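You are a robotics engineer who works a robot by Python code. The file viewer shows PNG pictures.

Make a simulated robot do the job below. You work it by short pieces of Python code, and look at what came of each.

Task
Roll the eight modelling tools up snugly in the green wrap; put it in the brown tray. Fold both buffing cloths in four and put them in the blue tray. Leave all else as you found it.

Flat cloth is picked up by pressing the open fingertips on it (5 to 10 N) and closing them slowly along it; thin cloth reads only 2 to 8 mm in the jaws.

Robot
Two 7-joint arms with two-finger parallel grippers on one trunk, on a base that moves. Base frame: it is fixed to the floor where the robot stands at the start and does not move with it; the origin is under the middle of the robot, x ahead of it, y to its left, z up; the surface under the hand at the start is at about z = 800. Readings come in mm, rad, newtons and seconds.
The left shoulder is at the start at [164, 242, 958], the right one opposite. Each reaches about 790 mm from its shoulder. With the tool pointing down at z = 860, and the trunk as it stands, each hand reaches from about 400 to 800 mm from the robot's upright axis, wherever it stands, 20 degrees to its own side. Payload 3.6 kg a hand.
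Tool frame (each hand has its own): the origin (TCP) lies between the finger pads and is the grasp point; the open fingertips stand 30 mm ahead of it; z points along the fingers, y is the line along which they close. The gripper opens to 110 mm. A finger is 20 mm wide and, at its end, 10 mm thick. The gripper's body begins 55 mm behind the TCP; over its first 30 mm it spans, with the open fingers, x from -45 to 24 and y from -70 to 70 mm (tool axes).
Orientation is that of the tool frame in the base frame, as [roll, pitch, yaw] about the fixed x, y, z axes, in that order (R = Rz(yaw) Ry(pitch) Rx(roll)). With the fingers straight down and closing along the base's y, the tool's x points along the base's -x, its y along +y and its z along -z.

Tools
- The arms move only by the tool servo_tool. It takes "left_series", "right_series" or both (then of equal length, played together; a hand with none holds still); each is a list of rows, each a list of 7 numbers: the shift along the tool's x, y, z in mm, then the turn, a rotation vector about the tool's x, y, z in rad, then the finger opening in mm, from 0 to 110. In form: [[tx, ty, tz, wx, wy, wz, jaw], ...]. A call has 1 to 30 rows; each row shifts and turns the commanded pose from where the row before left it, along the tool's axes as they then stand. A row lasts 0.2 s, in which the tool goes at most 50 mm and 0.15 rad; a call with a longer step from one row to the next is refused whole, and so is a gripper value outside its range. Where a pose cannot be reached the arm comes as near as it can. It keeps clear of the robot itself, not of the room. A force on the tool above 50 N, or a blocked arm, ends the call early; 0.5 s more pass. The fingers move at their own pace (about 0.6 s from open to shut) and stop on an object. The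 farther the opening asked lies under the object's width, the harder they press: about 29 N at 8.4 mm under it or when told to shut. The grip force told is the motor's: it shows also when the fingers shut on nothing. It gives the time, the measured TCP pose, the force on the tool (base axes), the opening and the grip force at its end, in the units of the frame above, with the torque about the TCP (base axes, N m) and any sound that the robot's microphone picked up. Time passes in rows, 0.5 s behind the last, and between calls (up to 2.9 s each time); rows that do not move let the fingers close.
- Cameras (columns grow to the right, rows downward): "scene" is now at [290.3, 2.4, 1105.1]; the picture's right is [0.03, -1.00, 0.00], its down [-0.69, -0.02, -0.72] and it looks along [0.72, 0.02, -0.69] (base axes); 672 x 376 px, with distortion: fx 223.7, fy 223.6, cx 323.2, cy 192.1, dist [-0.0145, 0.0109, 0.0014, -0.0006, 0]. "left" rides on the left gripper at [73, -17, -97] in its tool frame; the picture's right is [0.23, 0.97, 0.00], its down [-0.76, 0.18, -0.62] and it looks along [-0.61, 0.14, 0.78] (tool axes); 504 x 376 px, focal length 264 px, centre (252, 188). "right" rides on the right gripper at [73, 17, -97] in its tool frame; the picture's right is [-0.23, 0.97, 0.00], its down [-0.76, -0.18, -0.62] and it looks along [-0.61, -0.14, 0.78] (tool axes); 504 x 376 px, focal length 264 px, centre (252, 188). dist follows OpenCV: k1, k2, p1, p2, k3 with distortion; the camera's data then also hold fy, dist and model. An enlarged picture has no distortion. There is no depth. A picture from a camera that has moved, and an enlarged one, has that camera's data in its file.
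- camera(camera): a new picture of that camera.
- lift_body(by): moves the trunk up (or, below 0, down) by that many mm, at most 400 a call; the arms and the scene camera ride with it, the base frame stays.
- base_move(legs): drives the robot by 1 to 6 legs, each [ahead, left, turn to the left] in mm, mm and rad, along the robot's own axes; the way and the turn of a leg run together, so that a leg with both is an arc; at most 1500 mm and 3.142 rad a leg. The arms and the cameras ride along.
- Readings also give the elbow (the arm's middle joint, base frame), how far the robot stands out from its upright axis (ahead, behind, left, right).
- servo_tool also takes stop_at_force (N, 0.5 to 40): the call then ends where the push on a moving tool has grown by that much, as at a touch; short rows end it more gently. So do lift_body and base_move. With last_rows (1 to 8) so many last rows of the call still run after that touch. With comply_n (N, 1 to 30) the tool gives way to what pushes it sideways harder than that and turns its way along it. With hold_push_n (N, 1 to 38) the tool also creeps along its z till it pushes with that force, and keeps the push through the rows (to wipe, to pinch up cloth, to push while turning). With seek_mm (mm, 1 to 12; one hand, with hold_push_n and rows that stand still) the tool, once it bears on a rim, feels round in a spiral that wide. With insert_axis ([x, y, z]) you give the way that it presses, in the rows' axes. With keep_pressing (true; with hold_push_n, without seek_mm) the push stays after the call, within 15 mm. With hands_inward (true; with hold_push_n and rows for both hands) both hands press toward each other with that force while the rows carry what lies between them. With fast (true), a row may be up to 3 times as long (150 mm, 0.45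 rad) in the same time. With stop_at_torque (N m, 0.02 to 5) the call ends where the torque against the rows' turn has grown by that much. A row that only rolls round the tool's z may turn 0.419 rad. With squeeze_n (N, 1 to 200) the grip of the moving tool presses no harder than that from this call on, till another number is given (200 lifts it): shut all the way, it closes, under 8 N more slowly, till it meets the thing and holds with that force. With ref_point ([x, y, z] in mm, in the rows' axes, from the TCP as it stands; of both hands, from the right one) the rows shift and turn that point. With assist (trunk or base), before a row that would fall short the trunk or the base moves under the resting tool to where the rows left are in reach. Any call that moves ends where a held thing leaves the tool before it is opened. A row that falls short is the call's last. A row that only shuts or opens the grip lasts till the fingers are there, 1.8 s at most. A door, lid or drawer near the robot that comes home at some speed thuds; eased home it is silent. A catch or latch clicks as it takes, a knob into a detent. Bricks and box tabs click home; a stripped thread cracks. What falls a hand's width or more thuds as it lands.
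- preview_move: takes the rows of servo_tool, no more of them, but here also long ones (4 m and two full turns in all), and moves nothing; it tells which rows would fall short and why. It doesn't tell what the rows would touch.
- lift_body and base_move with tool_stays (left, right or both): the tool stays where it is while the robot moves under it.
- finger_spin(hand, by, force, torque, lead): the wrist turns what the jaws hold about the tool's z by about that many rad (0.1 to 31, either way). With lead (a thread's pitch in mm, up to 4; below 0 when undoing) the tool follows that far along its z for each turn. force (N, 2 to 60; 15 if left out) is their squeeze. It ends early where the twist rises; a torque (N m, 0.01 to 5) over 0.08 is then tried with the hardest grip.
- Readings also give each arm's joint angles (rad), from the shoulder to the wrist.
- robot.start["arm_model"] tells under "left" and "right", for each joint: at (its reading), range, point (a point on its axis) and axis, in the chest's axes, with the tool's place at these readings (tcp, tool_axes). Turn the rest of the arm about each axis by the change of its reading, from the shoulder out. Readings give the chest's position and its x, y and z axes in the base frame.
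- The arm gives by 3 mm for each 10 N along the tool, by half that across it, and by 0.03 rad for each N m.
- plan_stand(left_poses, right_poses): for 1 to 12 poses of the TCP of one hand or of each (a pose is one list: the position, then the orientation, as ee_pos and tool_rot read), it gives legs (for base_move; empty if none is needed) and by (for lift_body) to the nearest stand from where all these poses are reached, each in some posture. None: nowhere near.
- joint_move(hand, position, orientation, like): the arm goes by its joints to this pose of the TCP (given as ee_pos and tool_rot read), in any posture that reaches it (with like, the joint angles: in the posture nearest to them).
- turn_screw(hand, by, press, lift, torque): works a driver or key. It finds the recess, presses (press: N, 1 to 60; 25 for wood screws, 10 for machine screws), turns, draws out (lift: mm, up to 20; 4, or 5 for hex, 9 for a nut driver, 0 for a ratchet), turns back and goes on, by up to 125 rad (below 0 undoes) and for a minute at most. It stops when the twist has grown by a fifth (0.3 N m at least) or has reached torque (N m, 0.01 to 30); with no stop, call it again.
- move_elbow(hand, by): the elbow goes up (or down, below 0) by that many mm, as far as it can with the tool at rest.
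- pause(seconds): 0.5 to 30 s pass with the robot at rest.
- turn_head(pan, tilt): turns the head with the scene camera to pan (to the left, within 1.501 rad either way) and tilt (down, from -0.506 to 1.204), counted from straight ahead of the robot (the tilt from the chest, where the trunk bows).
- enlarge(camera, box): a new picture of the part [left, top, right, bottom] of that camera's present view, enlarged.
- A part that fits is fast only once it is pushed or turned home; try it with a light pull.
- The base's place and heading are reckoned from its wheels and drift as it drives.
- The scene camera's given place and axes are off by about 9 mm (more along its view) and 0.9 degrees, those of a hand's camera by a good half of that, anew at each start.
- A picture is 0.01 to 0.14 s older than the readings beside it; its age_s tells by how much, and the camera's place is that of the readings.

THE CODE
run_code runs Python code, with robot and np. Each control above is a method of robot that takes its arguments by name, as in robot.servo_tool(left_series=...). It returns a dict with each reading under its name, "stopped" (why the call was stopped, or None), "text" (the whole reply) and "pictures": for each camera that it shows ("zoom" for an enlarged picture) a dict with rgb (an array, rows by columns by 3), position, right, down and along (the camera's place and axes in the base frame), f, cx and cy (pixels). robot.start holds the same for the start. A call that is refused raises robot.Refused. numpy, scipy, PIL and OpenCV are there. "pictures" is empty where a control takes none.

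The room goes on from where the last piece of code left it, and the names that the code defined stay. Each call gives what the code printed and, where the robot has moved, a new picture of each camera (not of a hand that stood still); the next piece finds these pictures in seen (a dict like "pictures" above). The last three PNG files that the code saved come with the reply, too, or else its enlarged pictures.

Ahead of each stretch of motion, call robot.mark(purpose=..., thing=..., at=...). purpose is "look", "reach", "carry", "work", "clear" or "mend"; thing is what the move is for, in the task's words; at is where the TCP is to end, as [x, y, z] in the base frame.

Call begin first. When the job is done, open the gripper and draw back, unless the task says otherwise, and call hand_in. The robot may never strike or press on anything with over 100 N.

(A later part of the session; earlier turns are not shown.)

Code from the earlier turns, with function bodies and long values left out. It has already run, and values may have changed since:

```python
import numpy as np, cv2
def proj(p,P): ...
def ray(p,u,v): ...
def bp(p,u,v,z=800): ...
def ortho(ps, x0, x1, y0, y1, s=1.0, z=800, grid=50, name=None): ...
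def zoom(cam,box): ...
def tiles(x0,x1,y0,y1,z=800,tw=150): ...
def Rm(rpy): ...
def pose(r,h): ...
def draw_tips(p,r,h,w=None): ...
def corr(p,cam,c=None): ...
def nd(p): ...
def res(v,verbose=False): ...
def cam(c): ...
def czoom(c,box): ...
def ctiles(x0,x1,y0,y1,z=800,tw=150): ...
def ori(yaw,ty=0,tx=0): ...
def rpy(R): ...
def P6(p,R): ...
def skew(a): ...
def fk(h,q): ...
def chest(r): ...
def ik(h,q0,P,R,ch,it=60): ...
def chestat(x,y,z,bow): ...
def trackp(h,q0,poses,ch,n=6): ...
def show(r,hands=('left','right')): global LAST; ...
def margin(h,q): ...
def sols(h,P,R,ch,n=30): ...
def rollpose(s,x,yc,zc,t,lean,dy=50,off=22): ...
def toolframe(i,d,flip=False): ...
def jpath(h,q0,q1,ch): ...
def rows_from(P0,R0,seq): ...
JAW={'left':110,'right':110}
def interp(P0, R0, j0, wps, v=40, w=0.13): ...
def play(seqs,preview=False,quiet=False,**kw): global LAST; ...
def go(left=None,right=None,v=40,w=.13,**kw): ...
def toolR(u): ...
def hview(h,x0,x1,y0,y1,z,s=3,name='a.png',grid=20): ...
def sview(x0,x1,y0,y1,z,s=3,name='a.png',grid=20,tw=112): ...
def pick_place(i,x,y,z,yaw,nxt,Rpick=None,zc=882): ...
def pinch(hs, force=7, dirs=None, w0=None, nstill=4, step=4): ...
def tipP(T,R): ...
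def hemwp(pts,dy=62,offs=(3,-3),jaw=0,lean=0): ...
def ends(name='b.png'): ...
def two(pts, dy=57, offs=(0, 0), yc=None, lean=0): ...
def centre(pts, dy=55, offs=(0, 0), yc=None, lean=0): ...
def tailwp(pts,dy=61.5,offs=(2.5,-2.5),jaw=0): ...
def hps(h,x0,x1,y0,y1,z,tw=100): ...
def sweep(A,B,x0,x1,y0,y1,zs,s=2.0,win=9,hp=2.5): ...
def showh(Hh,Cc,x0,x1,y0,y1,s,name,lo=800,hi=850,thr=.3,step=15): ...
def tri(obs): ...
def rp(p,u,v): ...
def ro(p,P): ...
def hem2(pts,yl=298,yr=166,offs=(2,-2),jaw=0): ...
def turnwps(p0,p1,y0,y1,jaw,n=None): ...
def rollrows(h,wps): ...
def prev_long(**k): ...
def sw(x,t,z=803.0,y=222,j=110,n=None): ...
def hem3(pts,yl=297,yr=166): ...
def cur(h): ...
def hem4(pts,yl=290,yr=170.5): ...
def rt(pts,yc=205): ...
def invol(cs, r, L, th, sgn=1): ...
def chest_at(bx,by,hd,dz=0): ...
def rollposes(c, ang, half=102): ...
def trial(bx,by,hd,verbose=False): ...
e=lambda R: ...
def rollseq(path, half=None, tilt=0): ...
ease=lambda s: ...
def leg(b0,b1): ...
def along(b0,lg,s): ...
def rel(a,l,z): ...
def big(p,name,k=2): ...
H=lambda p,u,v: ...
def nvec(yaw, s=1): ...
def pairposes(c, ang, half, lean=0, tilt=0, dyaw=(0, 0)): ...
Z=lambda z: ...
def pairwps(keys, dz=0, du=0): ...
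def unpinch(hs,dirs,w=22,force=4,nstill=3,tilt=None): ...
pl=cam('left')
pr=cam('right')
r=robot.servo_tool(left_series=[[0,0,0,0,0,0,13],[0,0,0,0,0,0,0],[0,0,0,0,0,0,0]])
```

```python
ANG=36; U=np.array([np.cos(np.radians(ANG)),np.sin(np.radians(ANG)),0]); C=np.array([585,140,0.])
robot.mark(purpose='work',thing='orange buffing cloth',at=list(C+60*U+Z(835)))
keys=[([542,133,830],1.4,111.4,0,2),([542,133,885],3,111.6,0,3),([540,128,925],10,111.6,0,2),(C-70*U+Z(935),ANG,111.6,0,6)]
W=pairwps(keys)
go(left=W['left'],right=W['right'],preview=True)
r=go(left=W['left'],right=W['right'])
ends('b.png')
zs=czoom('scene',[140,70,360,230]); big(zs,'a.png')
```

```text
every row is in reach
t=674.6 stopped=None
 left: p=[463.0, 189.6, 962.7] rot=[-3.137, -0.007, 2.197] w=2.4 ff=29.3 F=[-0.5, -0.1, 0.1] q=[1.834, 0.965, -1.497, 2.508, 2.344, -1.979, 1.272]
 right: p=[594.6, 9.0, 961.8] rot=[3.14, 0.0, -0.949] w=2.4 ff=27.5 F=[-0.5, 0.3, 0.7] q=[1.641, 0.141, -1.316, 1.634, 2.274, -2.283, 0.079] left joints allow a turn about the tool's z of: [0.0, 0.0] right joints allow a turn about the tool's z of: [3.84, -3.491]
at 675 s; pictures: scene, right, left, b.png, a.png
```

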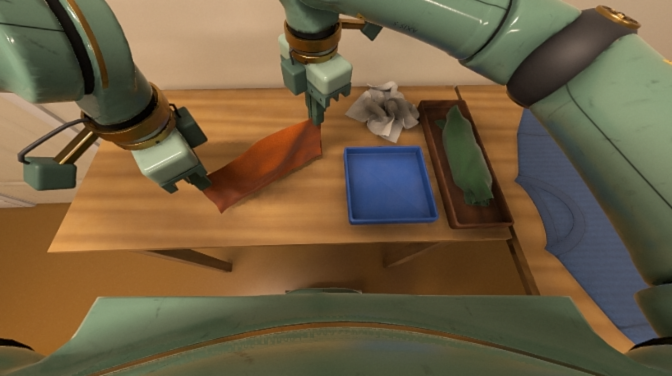

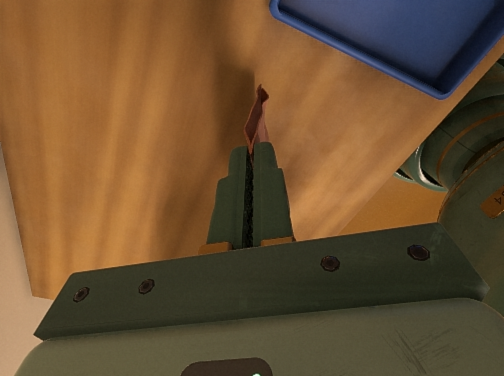

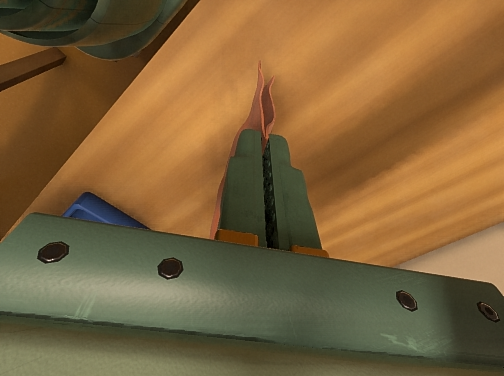

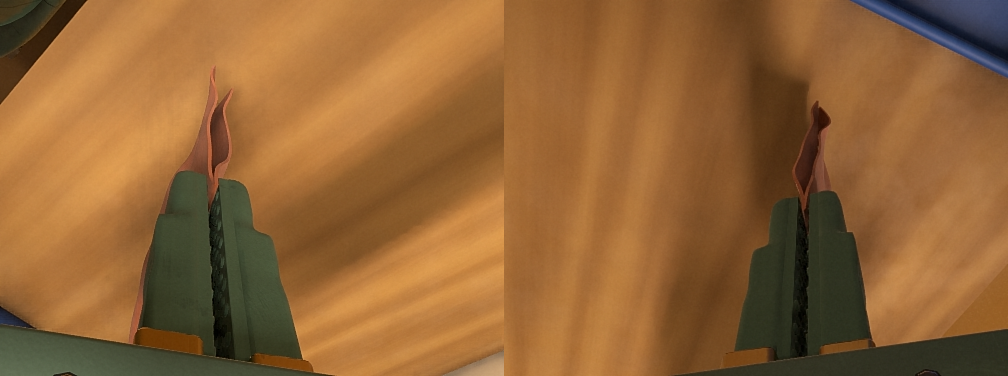

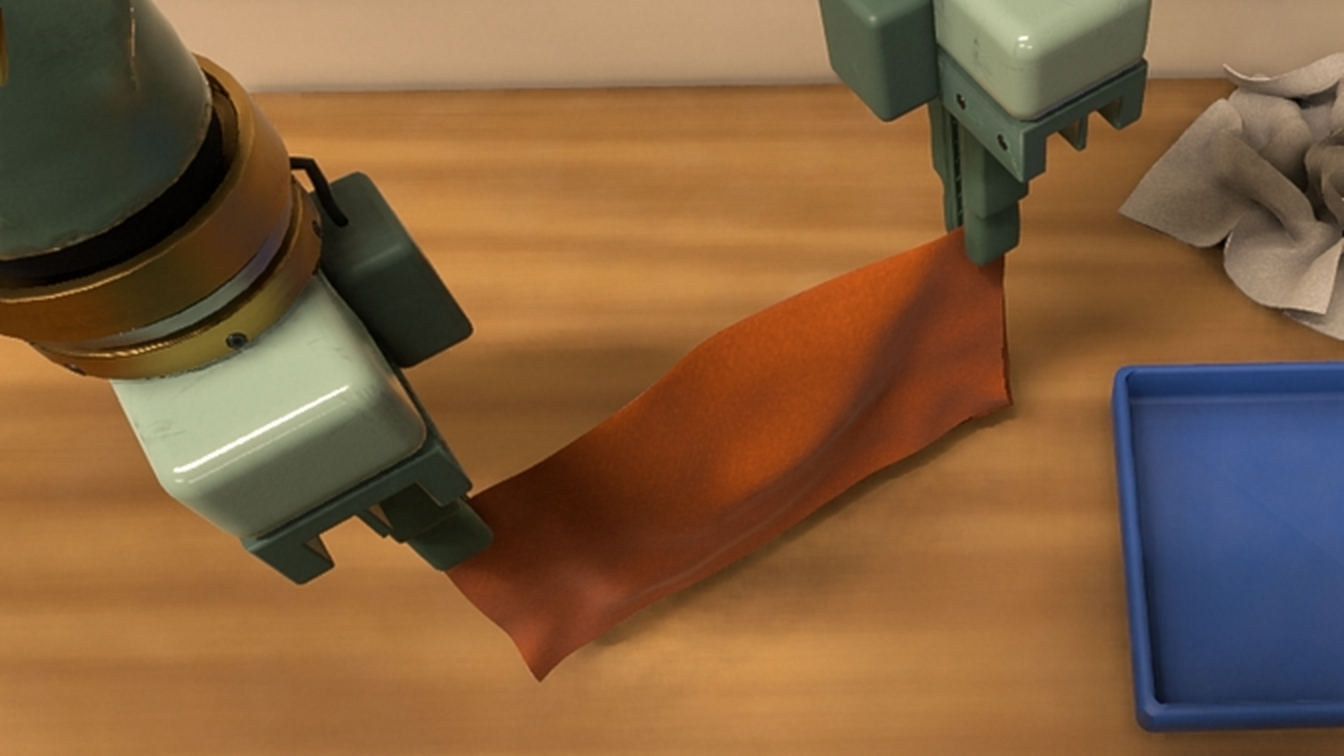

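```python
keys=[(C-66*U+Z(918),ANG,111.6,0,2),(C-48*U+Z(899),ANG,111.6,0,2),(C-2*U+Z(866),ANG,111.6,0,4),(C+38*U+Z(828),ANG,111.6,0,4),(C+54*U+Z(808),ANG,111.6,0,3)]
W=pairwps(keys)
go(left=W['left'],right=W['right'],preview=True)
r=go(left=W['left'],right=W['right'],quiet=True)
robot.mark(purpose='clear',thing='orange buffing cloth',at=list(C+85*U+Z(880)))
keys=[(C+64*U+Z(807),ANG,111.6,22,2),(C+64*U+Z(806.5),ANG,111.6,22,1),(C+84*U+Z(806.5),ANG,111.6,22,3),(C+84*U+Z(825),ANG,114,26,1),(C+50*U+Z(880),ANG-8,112,34,3)]
W=pairwps(keys)
go(left=W['left'],right=W['right'],preview=True)
r=go(left=W['left'],right=W['right'])
sview(420,760,-20,300,803,s=3,name='c.png',grid=20)
ends('b.png')
```

```text
every row is in reach
right hand would fall short: row 5, 6 (row 5: joint 2 at its end (1 is at the shoulder); short by 7.0 mm and 0.0 rad; another posture of the arm reaches the last pose; with assist the robot looks for a place from which the rows are in reach)
t=681.0 stopped=None
 left: p=[581.9, 276.0, 836.7] rot=[3.14, -0.002, 2.201] w=22.4 ff=0.1 F=[-0.7, -0.1, 0.3] q=[1.424, 1.07, -1.461, 2.026, 1.874, -1.768, 0.586]
 right: p=[707.9, 90.8, 835.9] rot=[-3.138, 0.006, -0.947] w=21.6 ff=0.1 F=[-0.5, 0.2, 0.6] q=[1.583, -0.408, -1.571, 0.417, 1.957, -1.721, -0.853] right hand out of reach, approached as far as the arm can: row 5 (row 5: joint 2 at its end (1 is at the shoulder); short by 7.0 mm and 0.0 rad) left joints allow a turn about the tool's z of: [3.665, -2.443] right joints allow a turn about the tool's z of: [3.84, -2.094]
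at 681 s; pictures: scene, right, left, c.png, b.png
```

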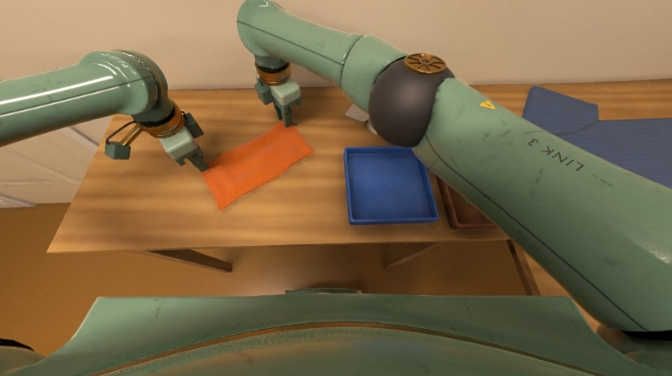

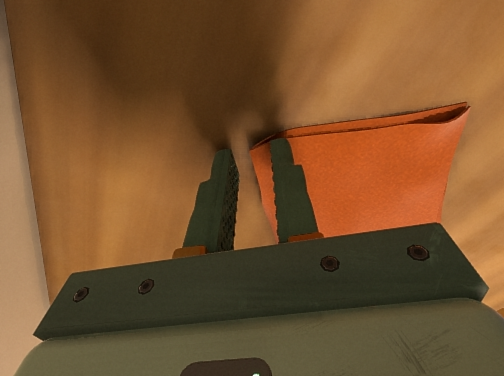

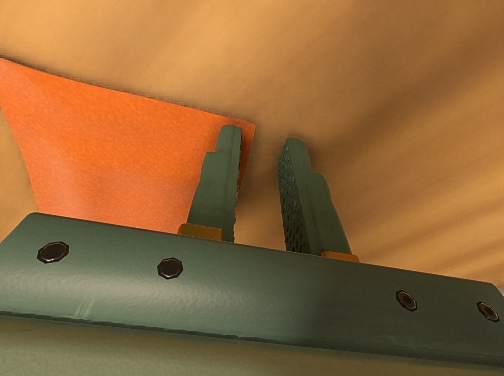

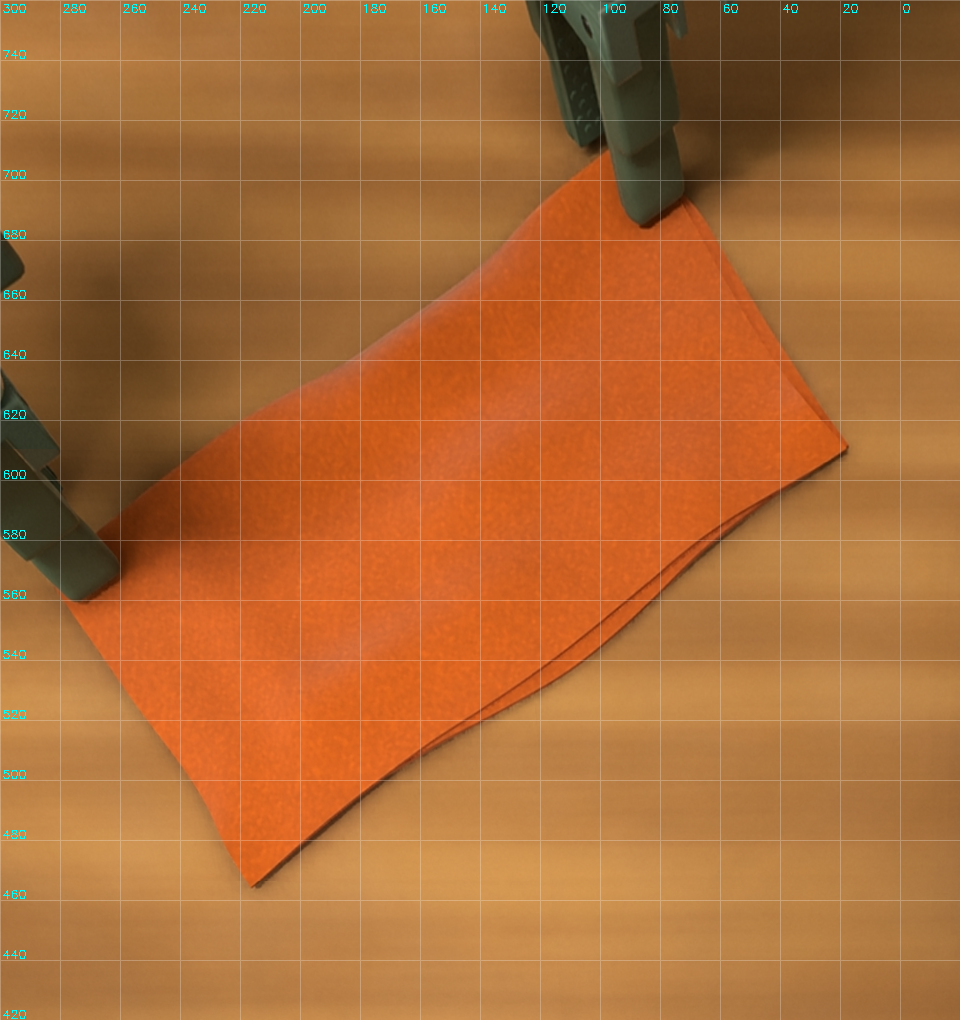

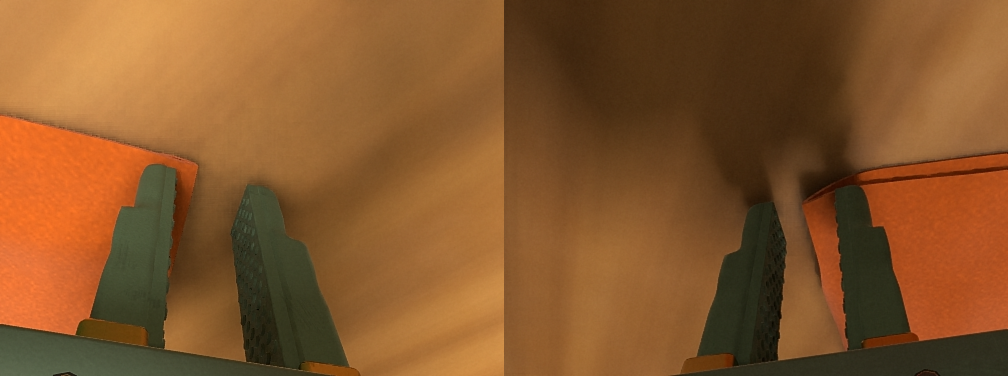

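```python
C2=np.array([590.5,151.5,0.]); A2=-53.4
robot.mark(purpose='reach',thing='orange buffing cloth',at=[590,151,870])
keys=[([642,181,826],35.5,111,24,2),([628,172,862],22,104,30,2),([605,158,872],-15,80,40,5,3),(C2+Z(850),A2,52,46,6,6)]
W=pairwps(keys)
r=go(left=W['left'],right=W['right'],preview=True)
if 'every row' in r['text']:
    r=go(left=W['left'],right=W['right'])
    hview('left',540,730,70,300,804,s=4,name='a.png',grid=10)
    hview('right',440,630,0,230,804,s=4,name='b.png',grid=10)
```

```text
every row is in reach
t=684.5 stopped=None
 left: p=[634.3, 184.2, 879.6] rot=[3.14, 0.11, 0.635] w=46.8 ff=0.2 F=[-0.5, -0.2, 0.3] q=[1.429, 0.728, -1.265, 1.759, 2.129, -2.058, -0.805]
 right: p=[545.4, 118.8, 878.5] rot=[-3.135, 0.105, -2.504] w=44.2 ff=0.1 F=[-0.1, 0.1, 0.7] q=[1.894, -0.166, -1.855, 1.545, 2.016, -1.452, 1.468] left joints allow a turn about the tool's z of: [2.618, -4.363] right joints allow a turn about the tool's z of: [1.92, -4.712]
at 685 s; pictures: scene, right, left, a.png, b.png
```

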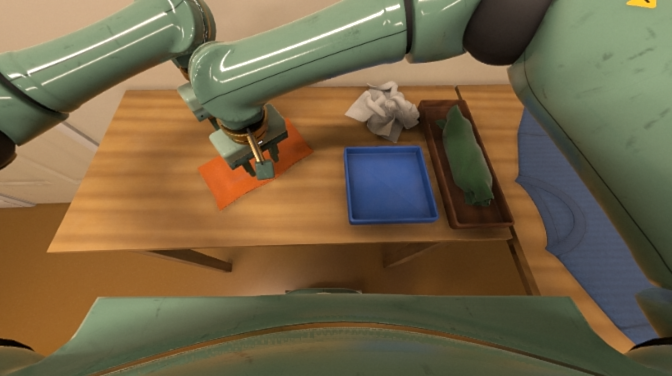

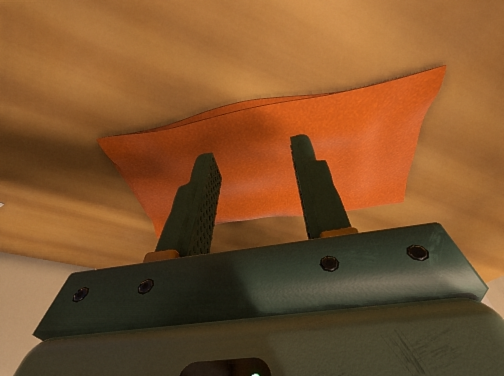

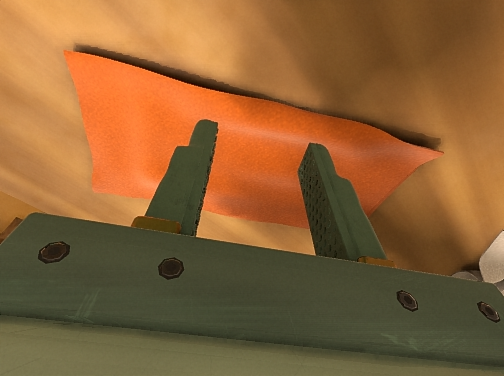

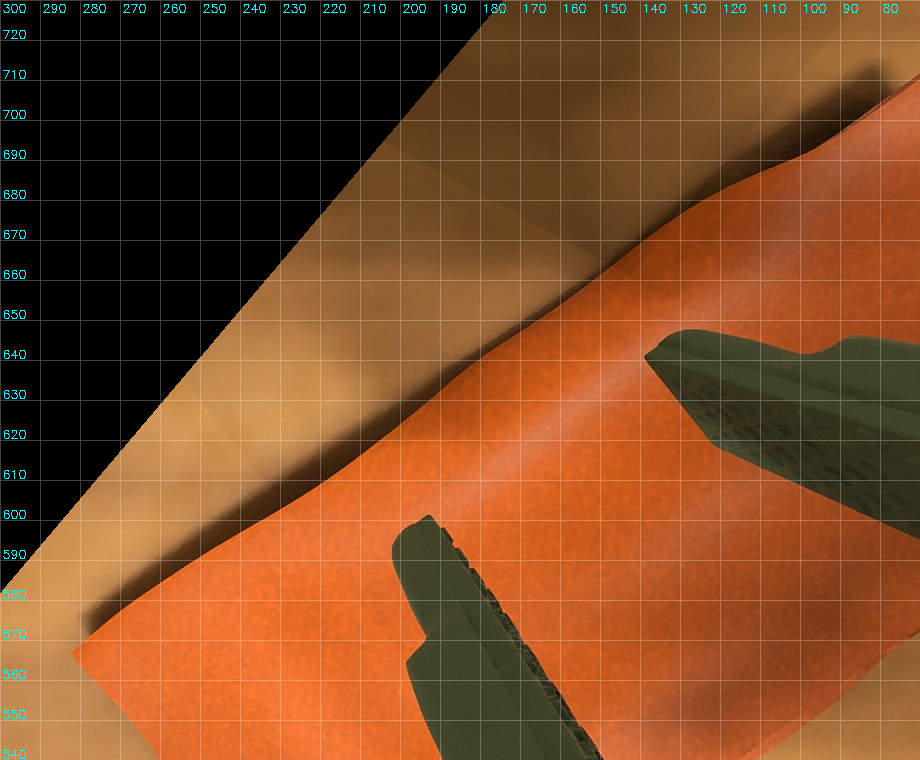

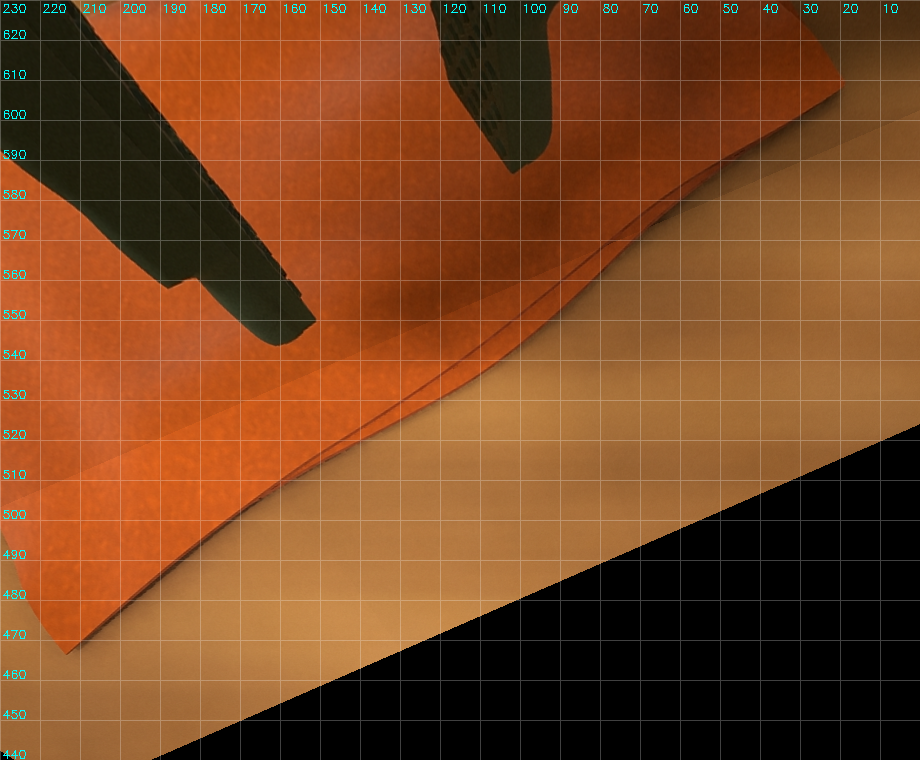

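```python
C2=np.array([590,148.8,0.])
keys=[(C2+Z(822),A2,48,50,2,6),(C2+Z(808),A2,47.6,50,2,6)]
W=pairwps(keys)
r=go(left=W['left'],right=W['right'])
seqs={}
for h in ('left','right'):
    P,R=cur(h); seqs[h]=[(P,R,50)]*8+[(P,R,j) for j in (47,44,41,38,35,32,29,26,23)]+[(P,R,23)]
r=play(seqs,hold_push_n=9.5)
ends('a.png')
```

```text
t=685.8 stopped=None
 left: p=[630.9, 179.1, 838.9] rot=[-3.138, 0.104, 0.637] w=49.8 ff=0.0 F=[-0.6, -0.4, 0.4] q=[1.319, 0.7, -1.243, 1.738, 2.005, -2.014, -0.84]
 right: p=[549.8, 118.3, 837.9] rot=[3.138, 0.105, -2.498] w=50.2 ff=0.1 F=[-0.3, 0.1, 0.8] q=[1.801, -0.173, -1.901, 1.496, 1.923, -1.4, 1.426] left joints allow a turn about the tool's z of: [2.443, -4.014] right joints allow a turn about the tool's z of: [1.92, -4.538]
t=690.0 stopped=None
 left: p=[630.4, 178.3, 833.9] rot=[3.138, 0.1, 0.637] w=23.4 ff=0.9 F=[-0.3, -1.7, 8.2] q=[1.304, 0.7, -1.239, 1.742, 1.977, -1.997, -0.85]
 right: p=[549.7, 119.3, 832.7] rot=[3.138, 0.106, -2.501] w=22.8 ff=1.7 F=[-0.9, -0.2, 9.1] q=[1.787, -0.178, -1.906, 1.485, 1.909, -1.391, 1.424] left joints allow a turn about the tool's z of: [2.269, -4.014] right joints allow a turn about the tool's z of: [1.92, -4.538]
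at 690 s; pictures: scene, right, left, a.png
```

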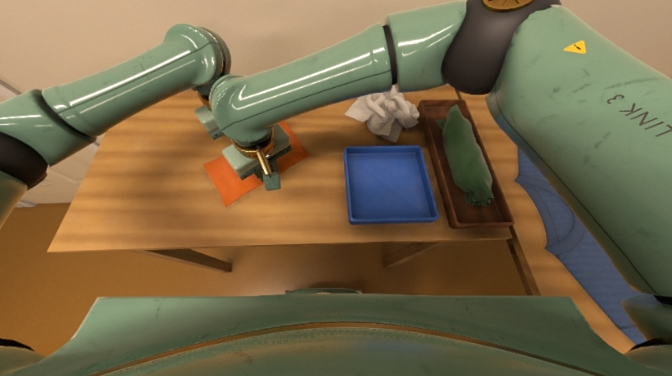

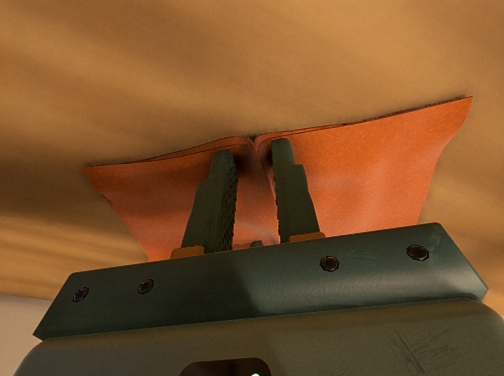

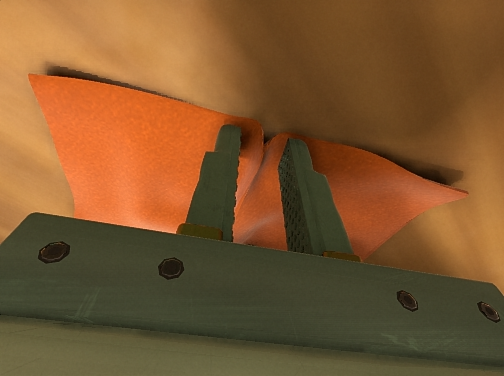

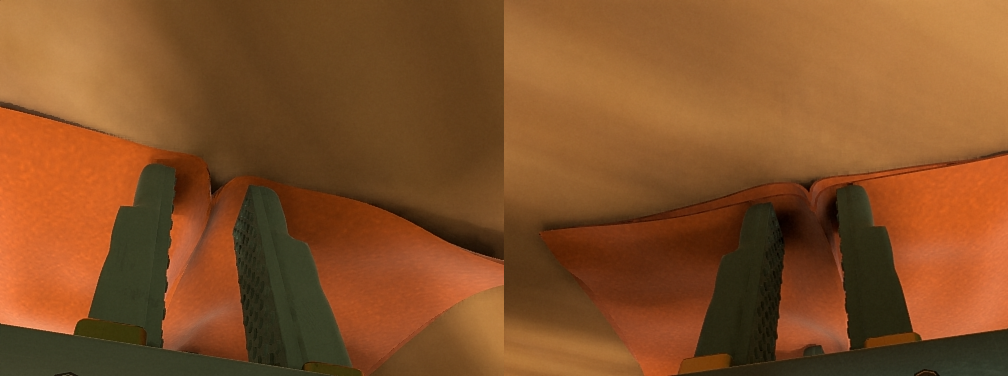

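```python
seqs={}
for h in ('left','right'):
    P,R=cur(h); seqs[h]=[(P,R,23)]*2+[(P,R,j) for j in (19,15,0,0)]
r=play(seqs,hold_push_n=7)
if max(r['left_width'],r['right_width'])<9 and min(r['left_width'],r['right_width'])>1.5 and min(r['left_finger_force'],r['right_finger_force'])>10:
    robot.mark(purpose='work',thing='orange buffing cloth',at=[590,110,965])
    keys=[(C2+Z(830),A2,47.8,0,2,6),(C2+Z(890),A2,48,0,3,6),(C2+[0,-8,935],A2+6,48,0,3,6)]
    W=pairwps(keys)
    r=go(left=W['left'],right=W['right'],preview=True)
    if 'every row' in r['text']: r=go(left=W['left'],right=W['right'])
ends('a.png')
sview(400,660,-270,-20,820,s=3.5,name='c.png',grid=20)
```

```text
t=696.5 stopped=None
 left: p=[630.5, 178.0, 833.9] rot=[3.14, 0.097, 0.636] w=2.0 ff=28.9 F=[-2.1, 0.1, 6.1] q=[1.306, 0.698, -1.241, 1.74, 1.977, -1.998, -0.85]
 right: p=[549.8, 118.8, 833.2] rot=[3.14, 0.11, -2.501] w=8.6 ff=11.2 F=[-0.8, -0.1, 6.5] q=[1.791, -0.175, -1.906, 1.491, 1.906, -1.391, 1.428] left joints allow a turn about the tool's z of: [2.269, -4.014] right joints allow a turn about the tool's z of: [1.92, -4.538]
every row is in reach
t=698.5 stopped=None
 left: p=[628.0, 175.8, 963.0] rot=[-3.136, 0.108, 0.747] w=2.0 ff=28.9 F=[-1.4, -0.8, 0.1] q=[1.663, 0.733, -1.321, 1.799, 2.381, -2.155, -0.557]
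 right: p=[553.6, 106.8, 961.2] rot=[-3.14, 0.096, -2.396] w=6.4 ff=4.7 F=[0.2, 0.8, 0.5] q=[2.028, -0.094, -1.726, 1.566, 2.22, -1.595, 1.342] left joints allow a turn about the tool's z of: [2.967, -4.363] right joints allow a turn about the tool's z of: [2.269, -4.887]
at 700 s; pictures: scene, right, left, a.png, c.png
```

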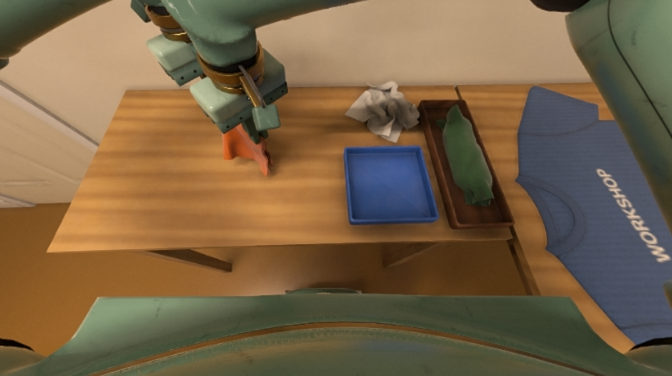

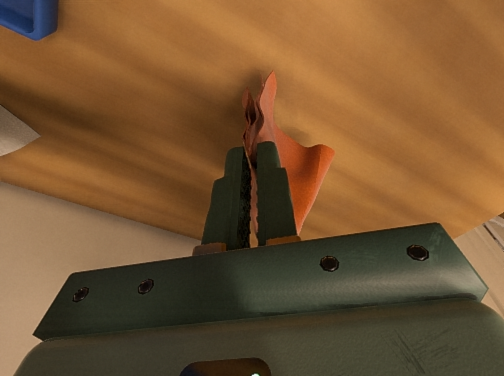

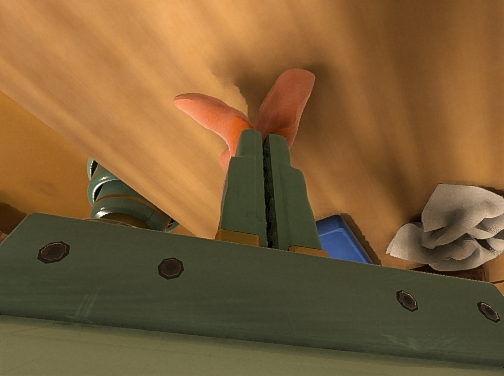

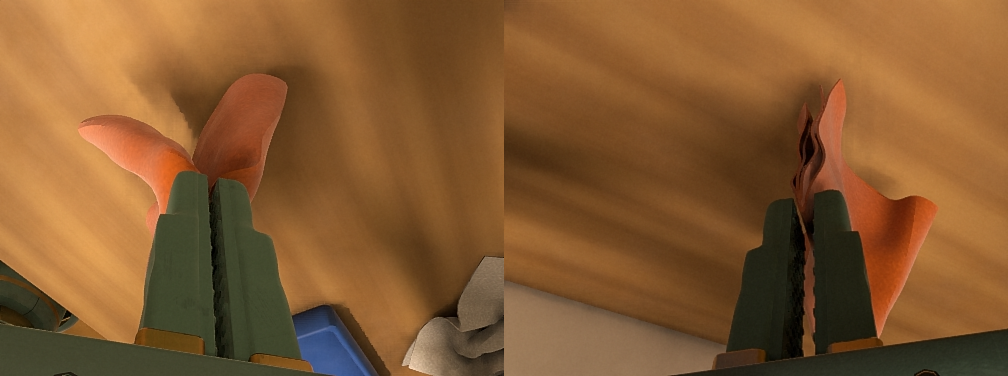

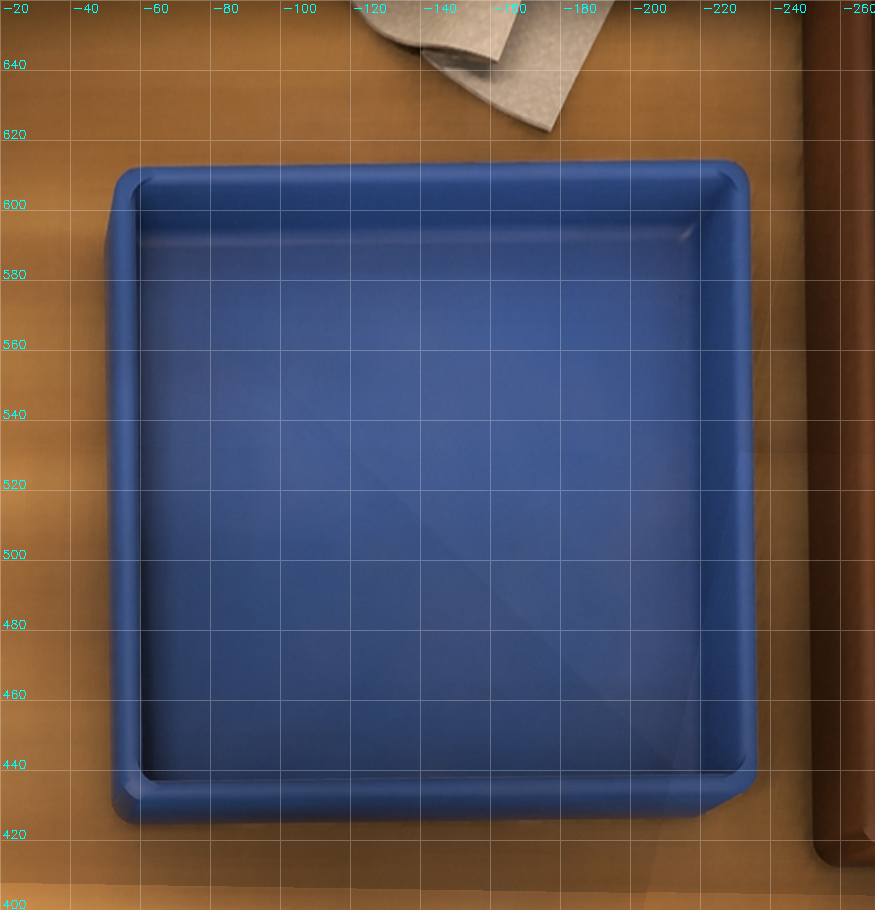

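```python
robot.mark(purpose='carry',thing='orange buffing cloth',at=[565,-144,838])
keys=[([575,80,945],-35,48,0,3,6,3),([520,-60,945],-12,48,0,6,6,16),([485,-144,932],0,48,0,5,6,30)]
W=pairwps(keys)
r=go(left=W['left'],right=W['right'],preview=True)
if 'every row' in r['text']: r=go(left=W['left'],right=W['right'])
ends('a.png')
zs=czoom('scene',[320,130,470,240]); big(zs,'b.png')
```

```text
every row is in reach
t=703.0 stopped=None
 left: p=[500.1, -94.0, 957.6] rot=[-2.616, 0.094, 1.62] w=2.0 ff=29.8 F=[-0.8, -1.8, 1.9] q=[1.799, 0.019, -1.597, 1.484, 2.684, -1.796, 0.468]
 right: p=[499.5, -195.6, 956.2] rot=[2.613, 0.093, -1.629] w=6.0 ff=3.7 F=[-0.9, 1.1, -0.1] q=[1.831, 0.848, -1.641, 1.991, 2.787, -2.03, 0.271] left joints allow a turn about the tool's z of: [4.363, -2.793] right joints allow a turn about the tool's z of: [3.142, -3.491]
at 704 s; pictures: scene, right, left, a.png, b.png
```

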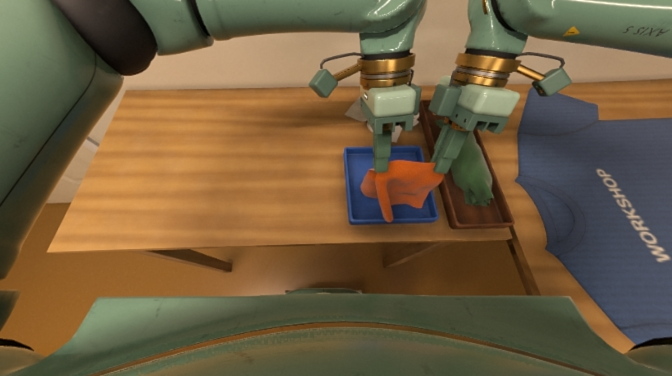

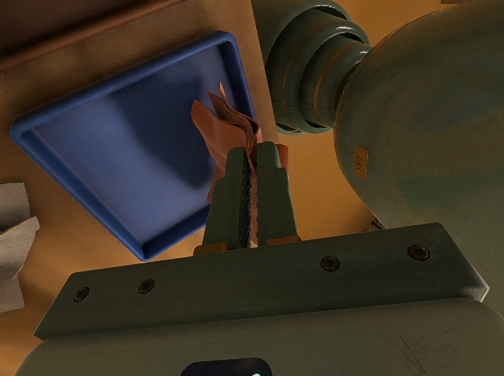

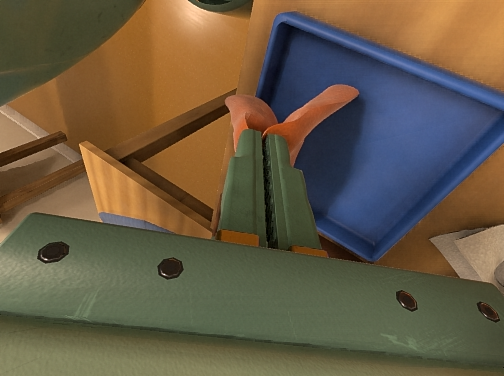

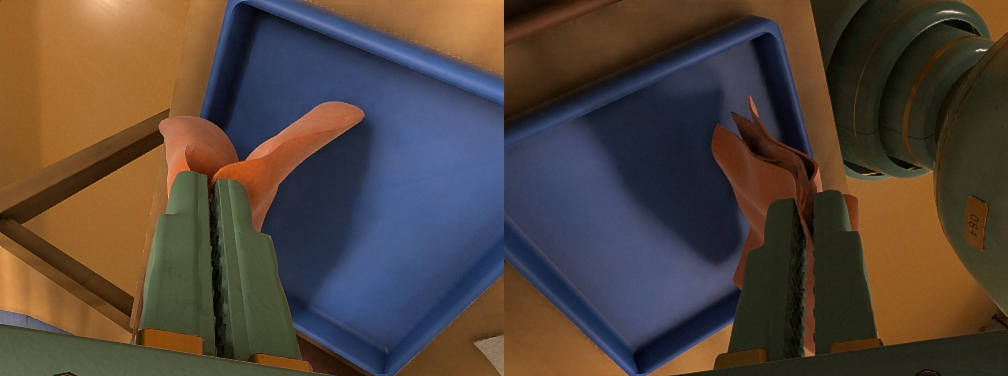

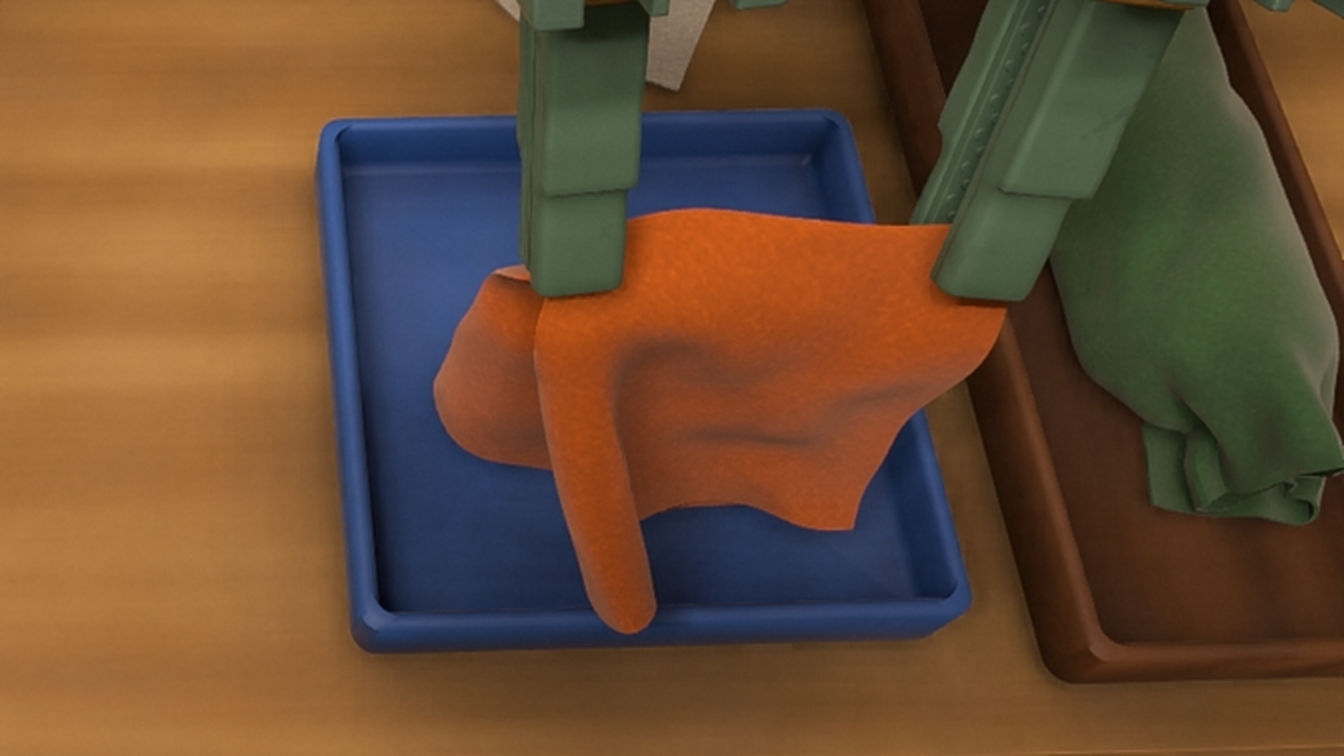

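```python
zl=czoom('left',[200,60,380,195]); zr=czoom('right',[160,60,340,195]); big(zl,'a.png'); big(zr,'b.png')
pl=cam('left')
for z_ in (820,830,840,850,860): 
    P=bp(pl,359,92,z_); print(z_,np.round(P),np.round(proj(zs,P)*2),np.round(np.linalg.norm(P-[485,-96,932])))
print('near corner',tri([H(zs,632,634),rp(pl,226,99)]))
```

```text
820 [509. -86. 820.] [442. 391.] 115.0
830 [509. -82. 830.] [437. 374.] 106.0
840 [510. -79. 840.] [432. 358.] 97.0
850 [511. -76. 850.] [426. 340.] 88.0
860 [511. -73. 860.] [421. 322.] 80.0
near corner (array([ 416.8, -121.2,  860.3]), [0.0, 0.0])
at 704 s; pictures: a.png, b.png
```

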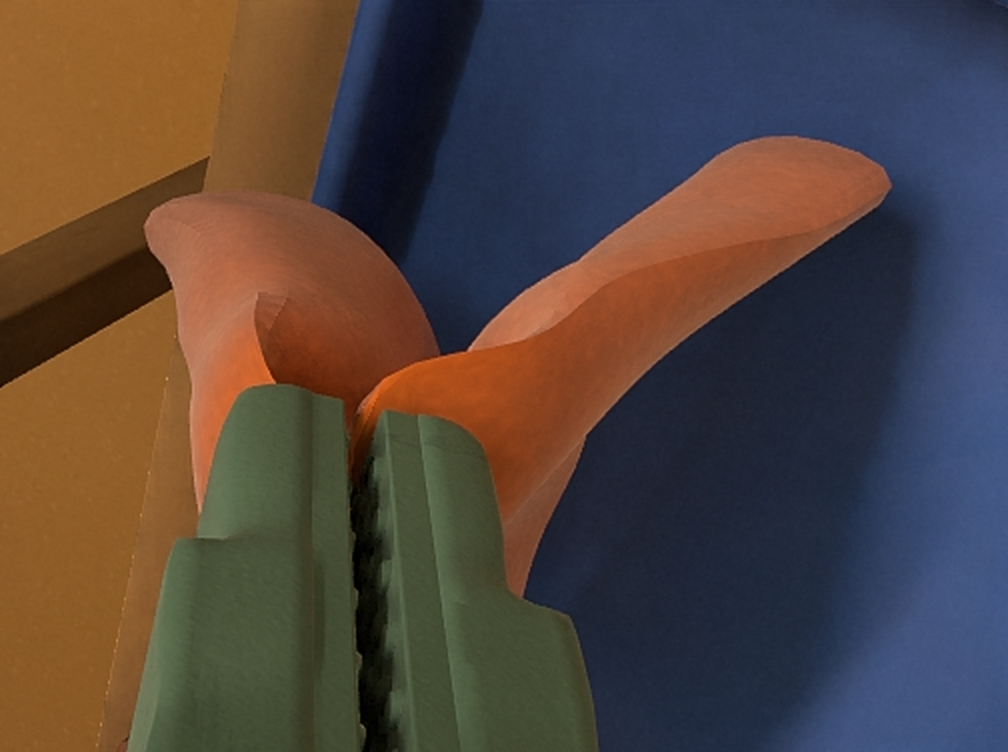

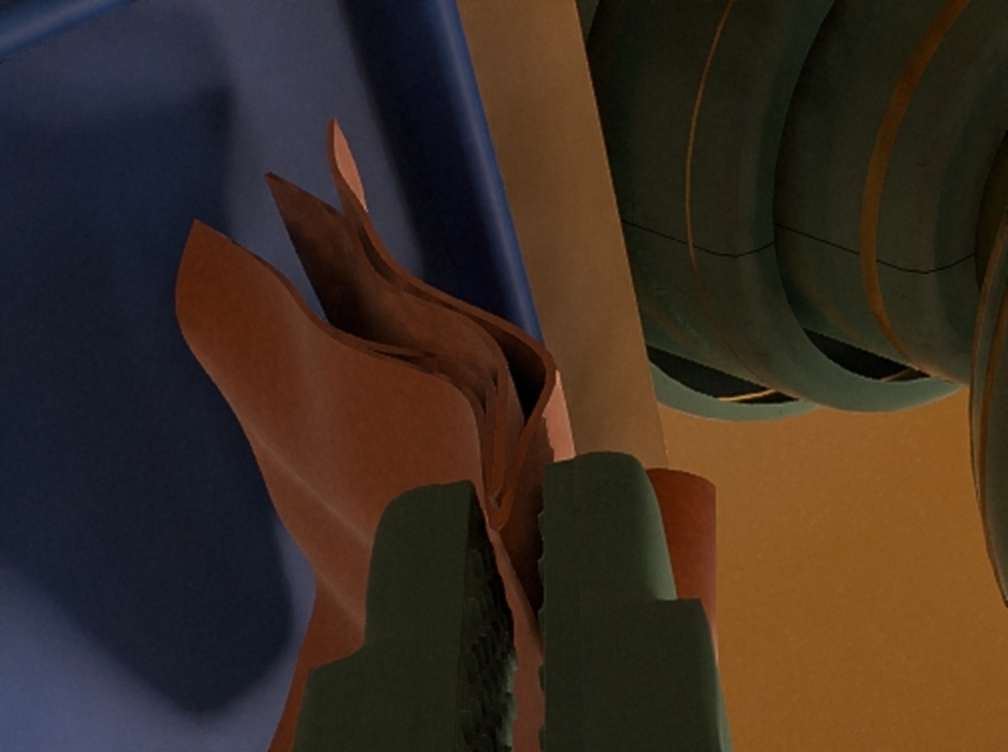

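```python
YB=-144
keys=[([x,YB,z],0,48,0,n,6,t) for x,z,t,n in[(440,942,35,2),(400,938,38,2),(396,915,40,2),(440,892,40,3),(490,864,38,3),(535,836,34,3),(561,820,31,2),(567,814,30,2)]]
W=pairwps(keys)
r=go(left=W['left'],right=W['right'],preview=True)
if 'every row' in r['text']: r=go(left=W['left'],right=W['right'])
ends('a.png')
zs=czoom('scene',[320,130,470,240]); big(zs,'b.png')
```

```text
every row is in reach
t=708.1 stopped=None
 left: p=[582.3, -92.1, 841.0] rot=[-2.616, 0.088, 1.623] w=2.0 ff=28.9 F=[-1.3, -2.4, 3.3] q=[1.562, -0.117, -1.644, 0.958, 2.541, -1.894, 0.133]
 right: p=[581.7, -194.3, 840.3] rot=[2.618, 0.096, -1.618] w=6.2 ff=4.2 F=[-1.3, 1.7, 1.4] q=[1.587, 0.648, -1.665, 1.529, 2.539, -1.97, -0.059] left joints allow a turn about the tool's z of: [3.665, -2.967] right joints allow a turn about the tool's z of: [3.491, -3.491]
at 708 s; pictures: scene, right, left, a.png, b.png
```

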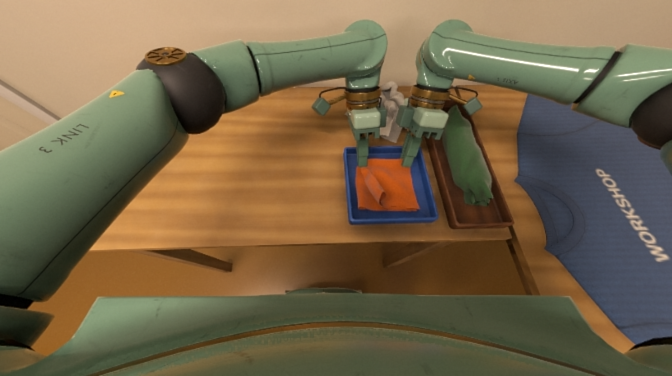

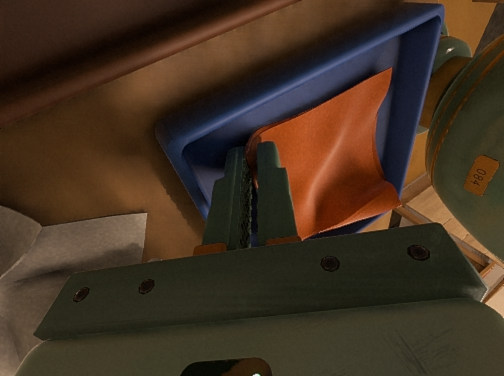

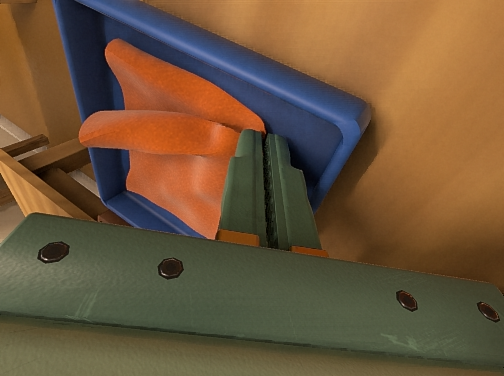

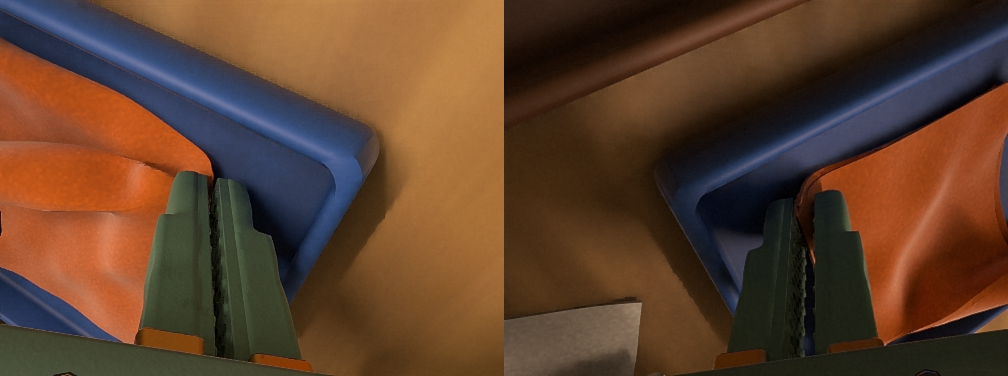

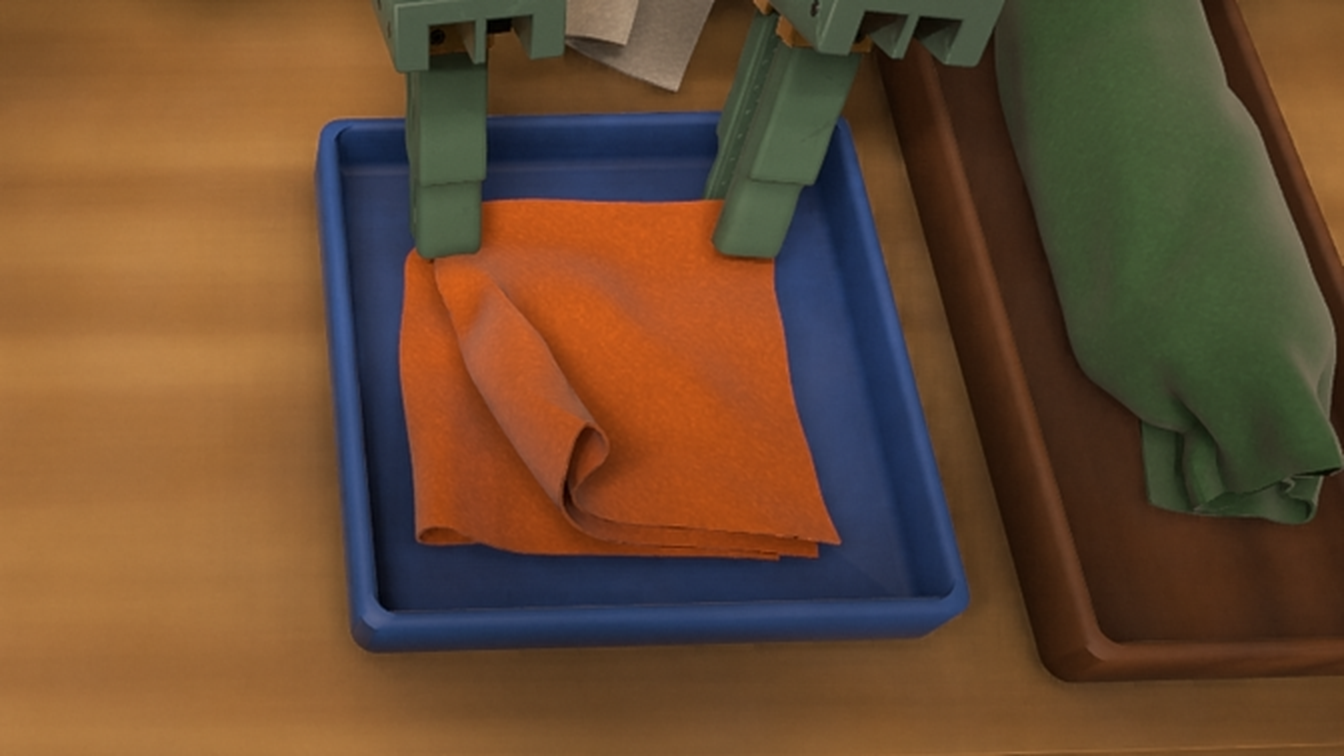

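```python
robot.mark(purpose='clear',thing='orange buffing cloth',at=[500,-150,900])
PL,RL=cur('left'); n_=RL[:,1]*np.sign(RL[0,1])   # toward the far finger
L=[(PL-9*n_+[0,0,.5],RL,20,2),(PL-9*n_+[0,0,.5],RL,20,1),(PL-9*n_-24*RL[:,2],RL,20,2),([560,-88,895],ori(90,14,-4),16,3),([490,-135,900],ori(90,0,-4),12,4)]
r=go(left=L,preview=True)
if 'every row' in r['text']: r=go(left=L)
zs=czoom('scene',[320,130,470,240]); big(zs,'b.png')
zl=czoom('left',[130,30,410,240]); big(zl,'a.png')
zr=czoom('right',[220,50,460,230]); big(zr,'c.png')
```

```text
every row is in reach
t=711.3 stopped=None
 left: p=[490.2, -134.7, 899.6] rot=[-3.14, 0.07, 1.577] w=11.0 ff=0.1 F=[-0.6, -0.1, 0.0] q=[1.859, -0.145, -1.738, 1.665, 2.08, -1.569, 0.719] left joints allow a turn about the tool's z of: [4.189, -2.793]
at 711 s; pictures: scene, left, b.png, a.png, c.png
```

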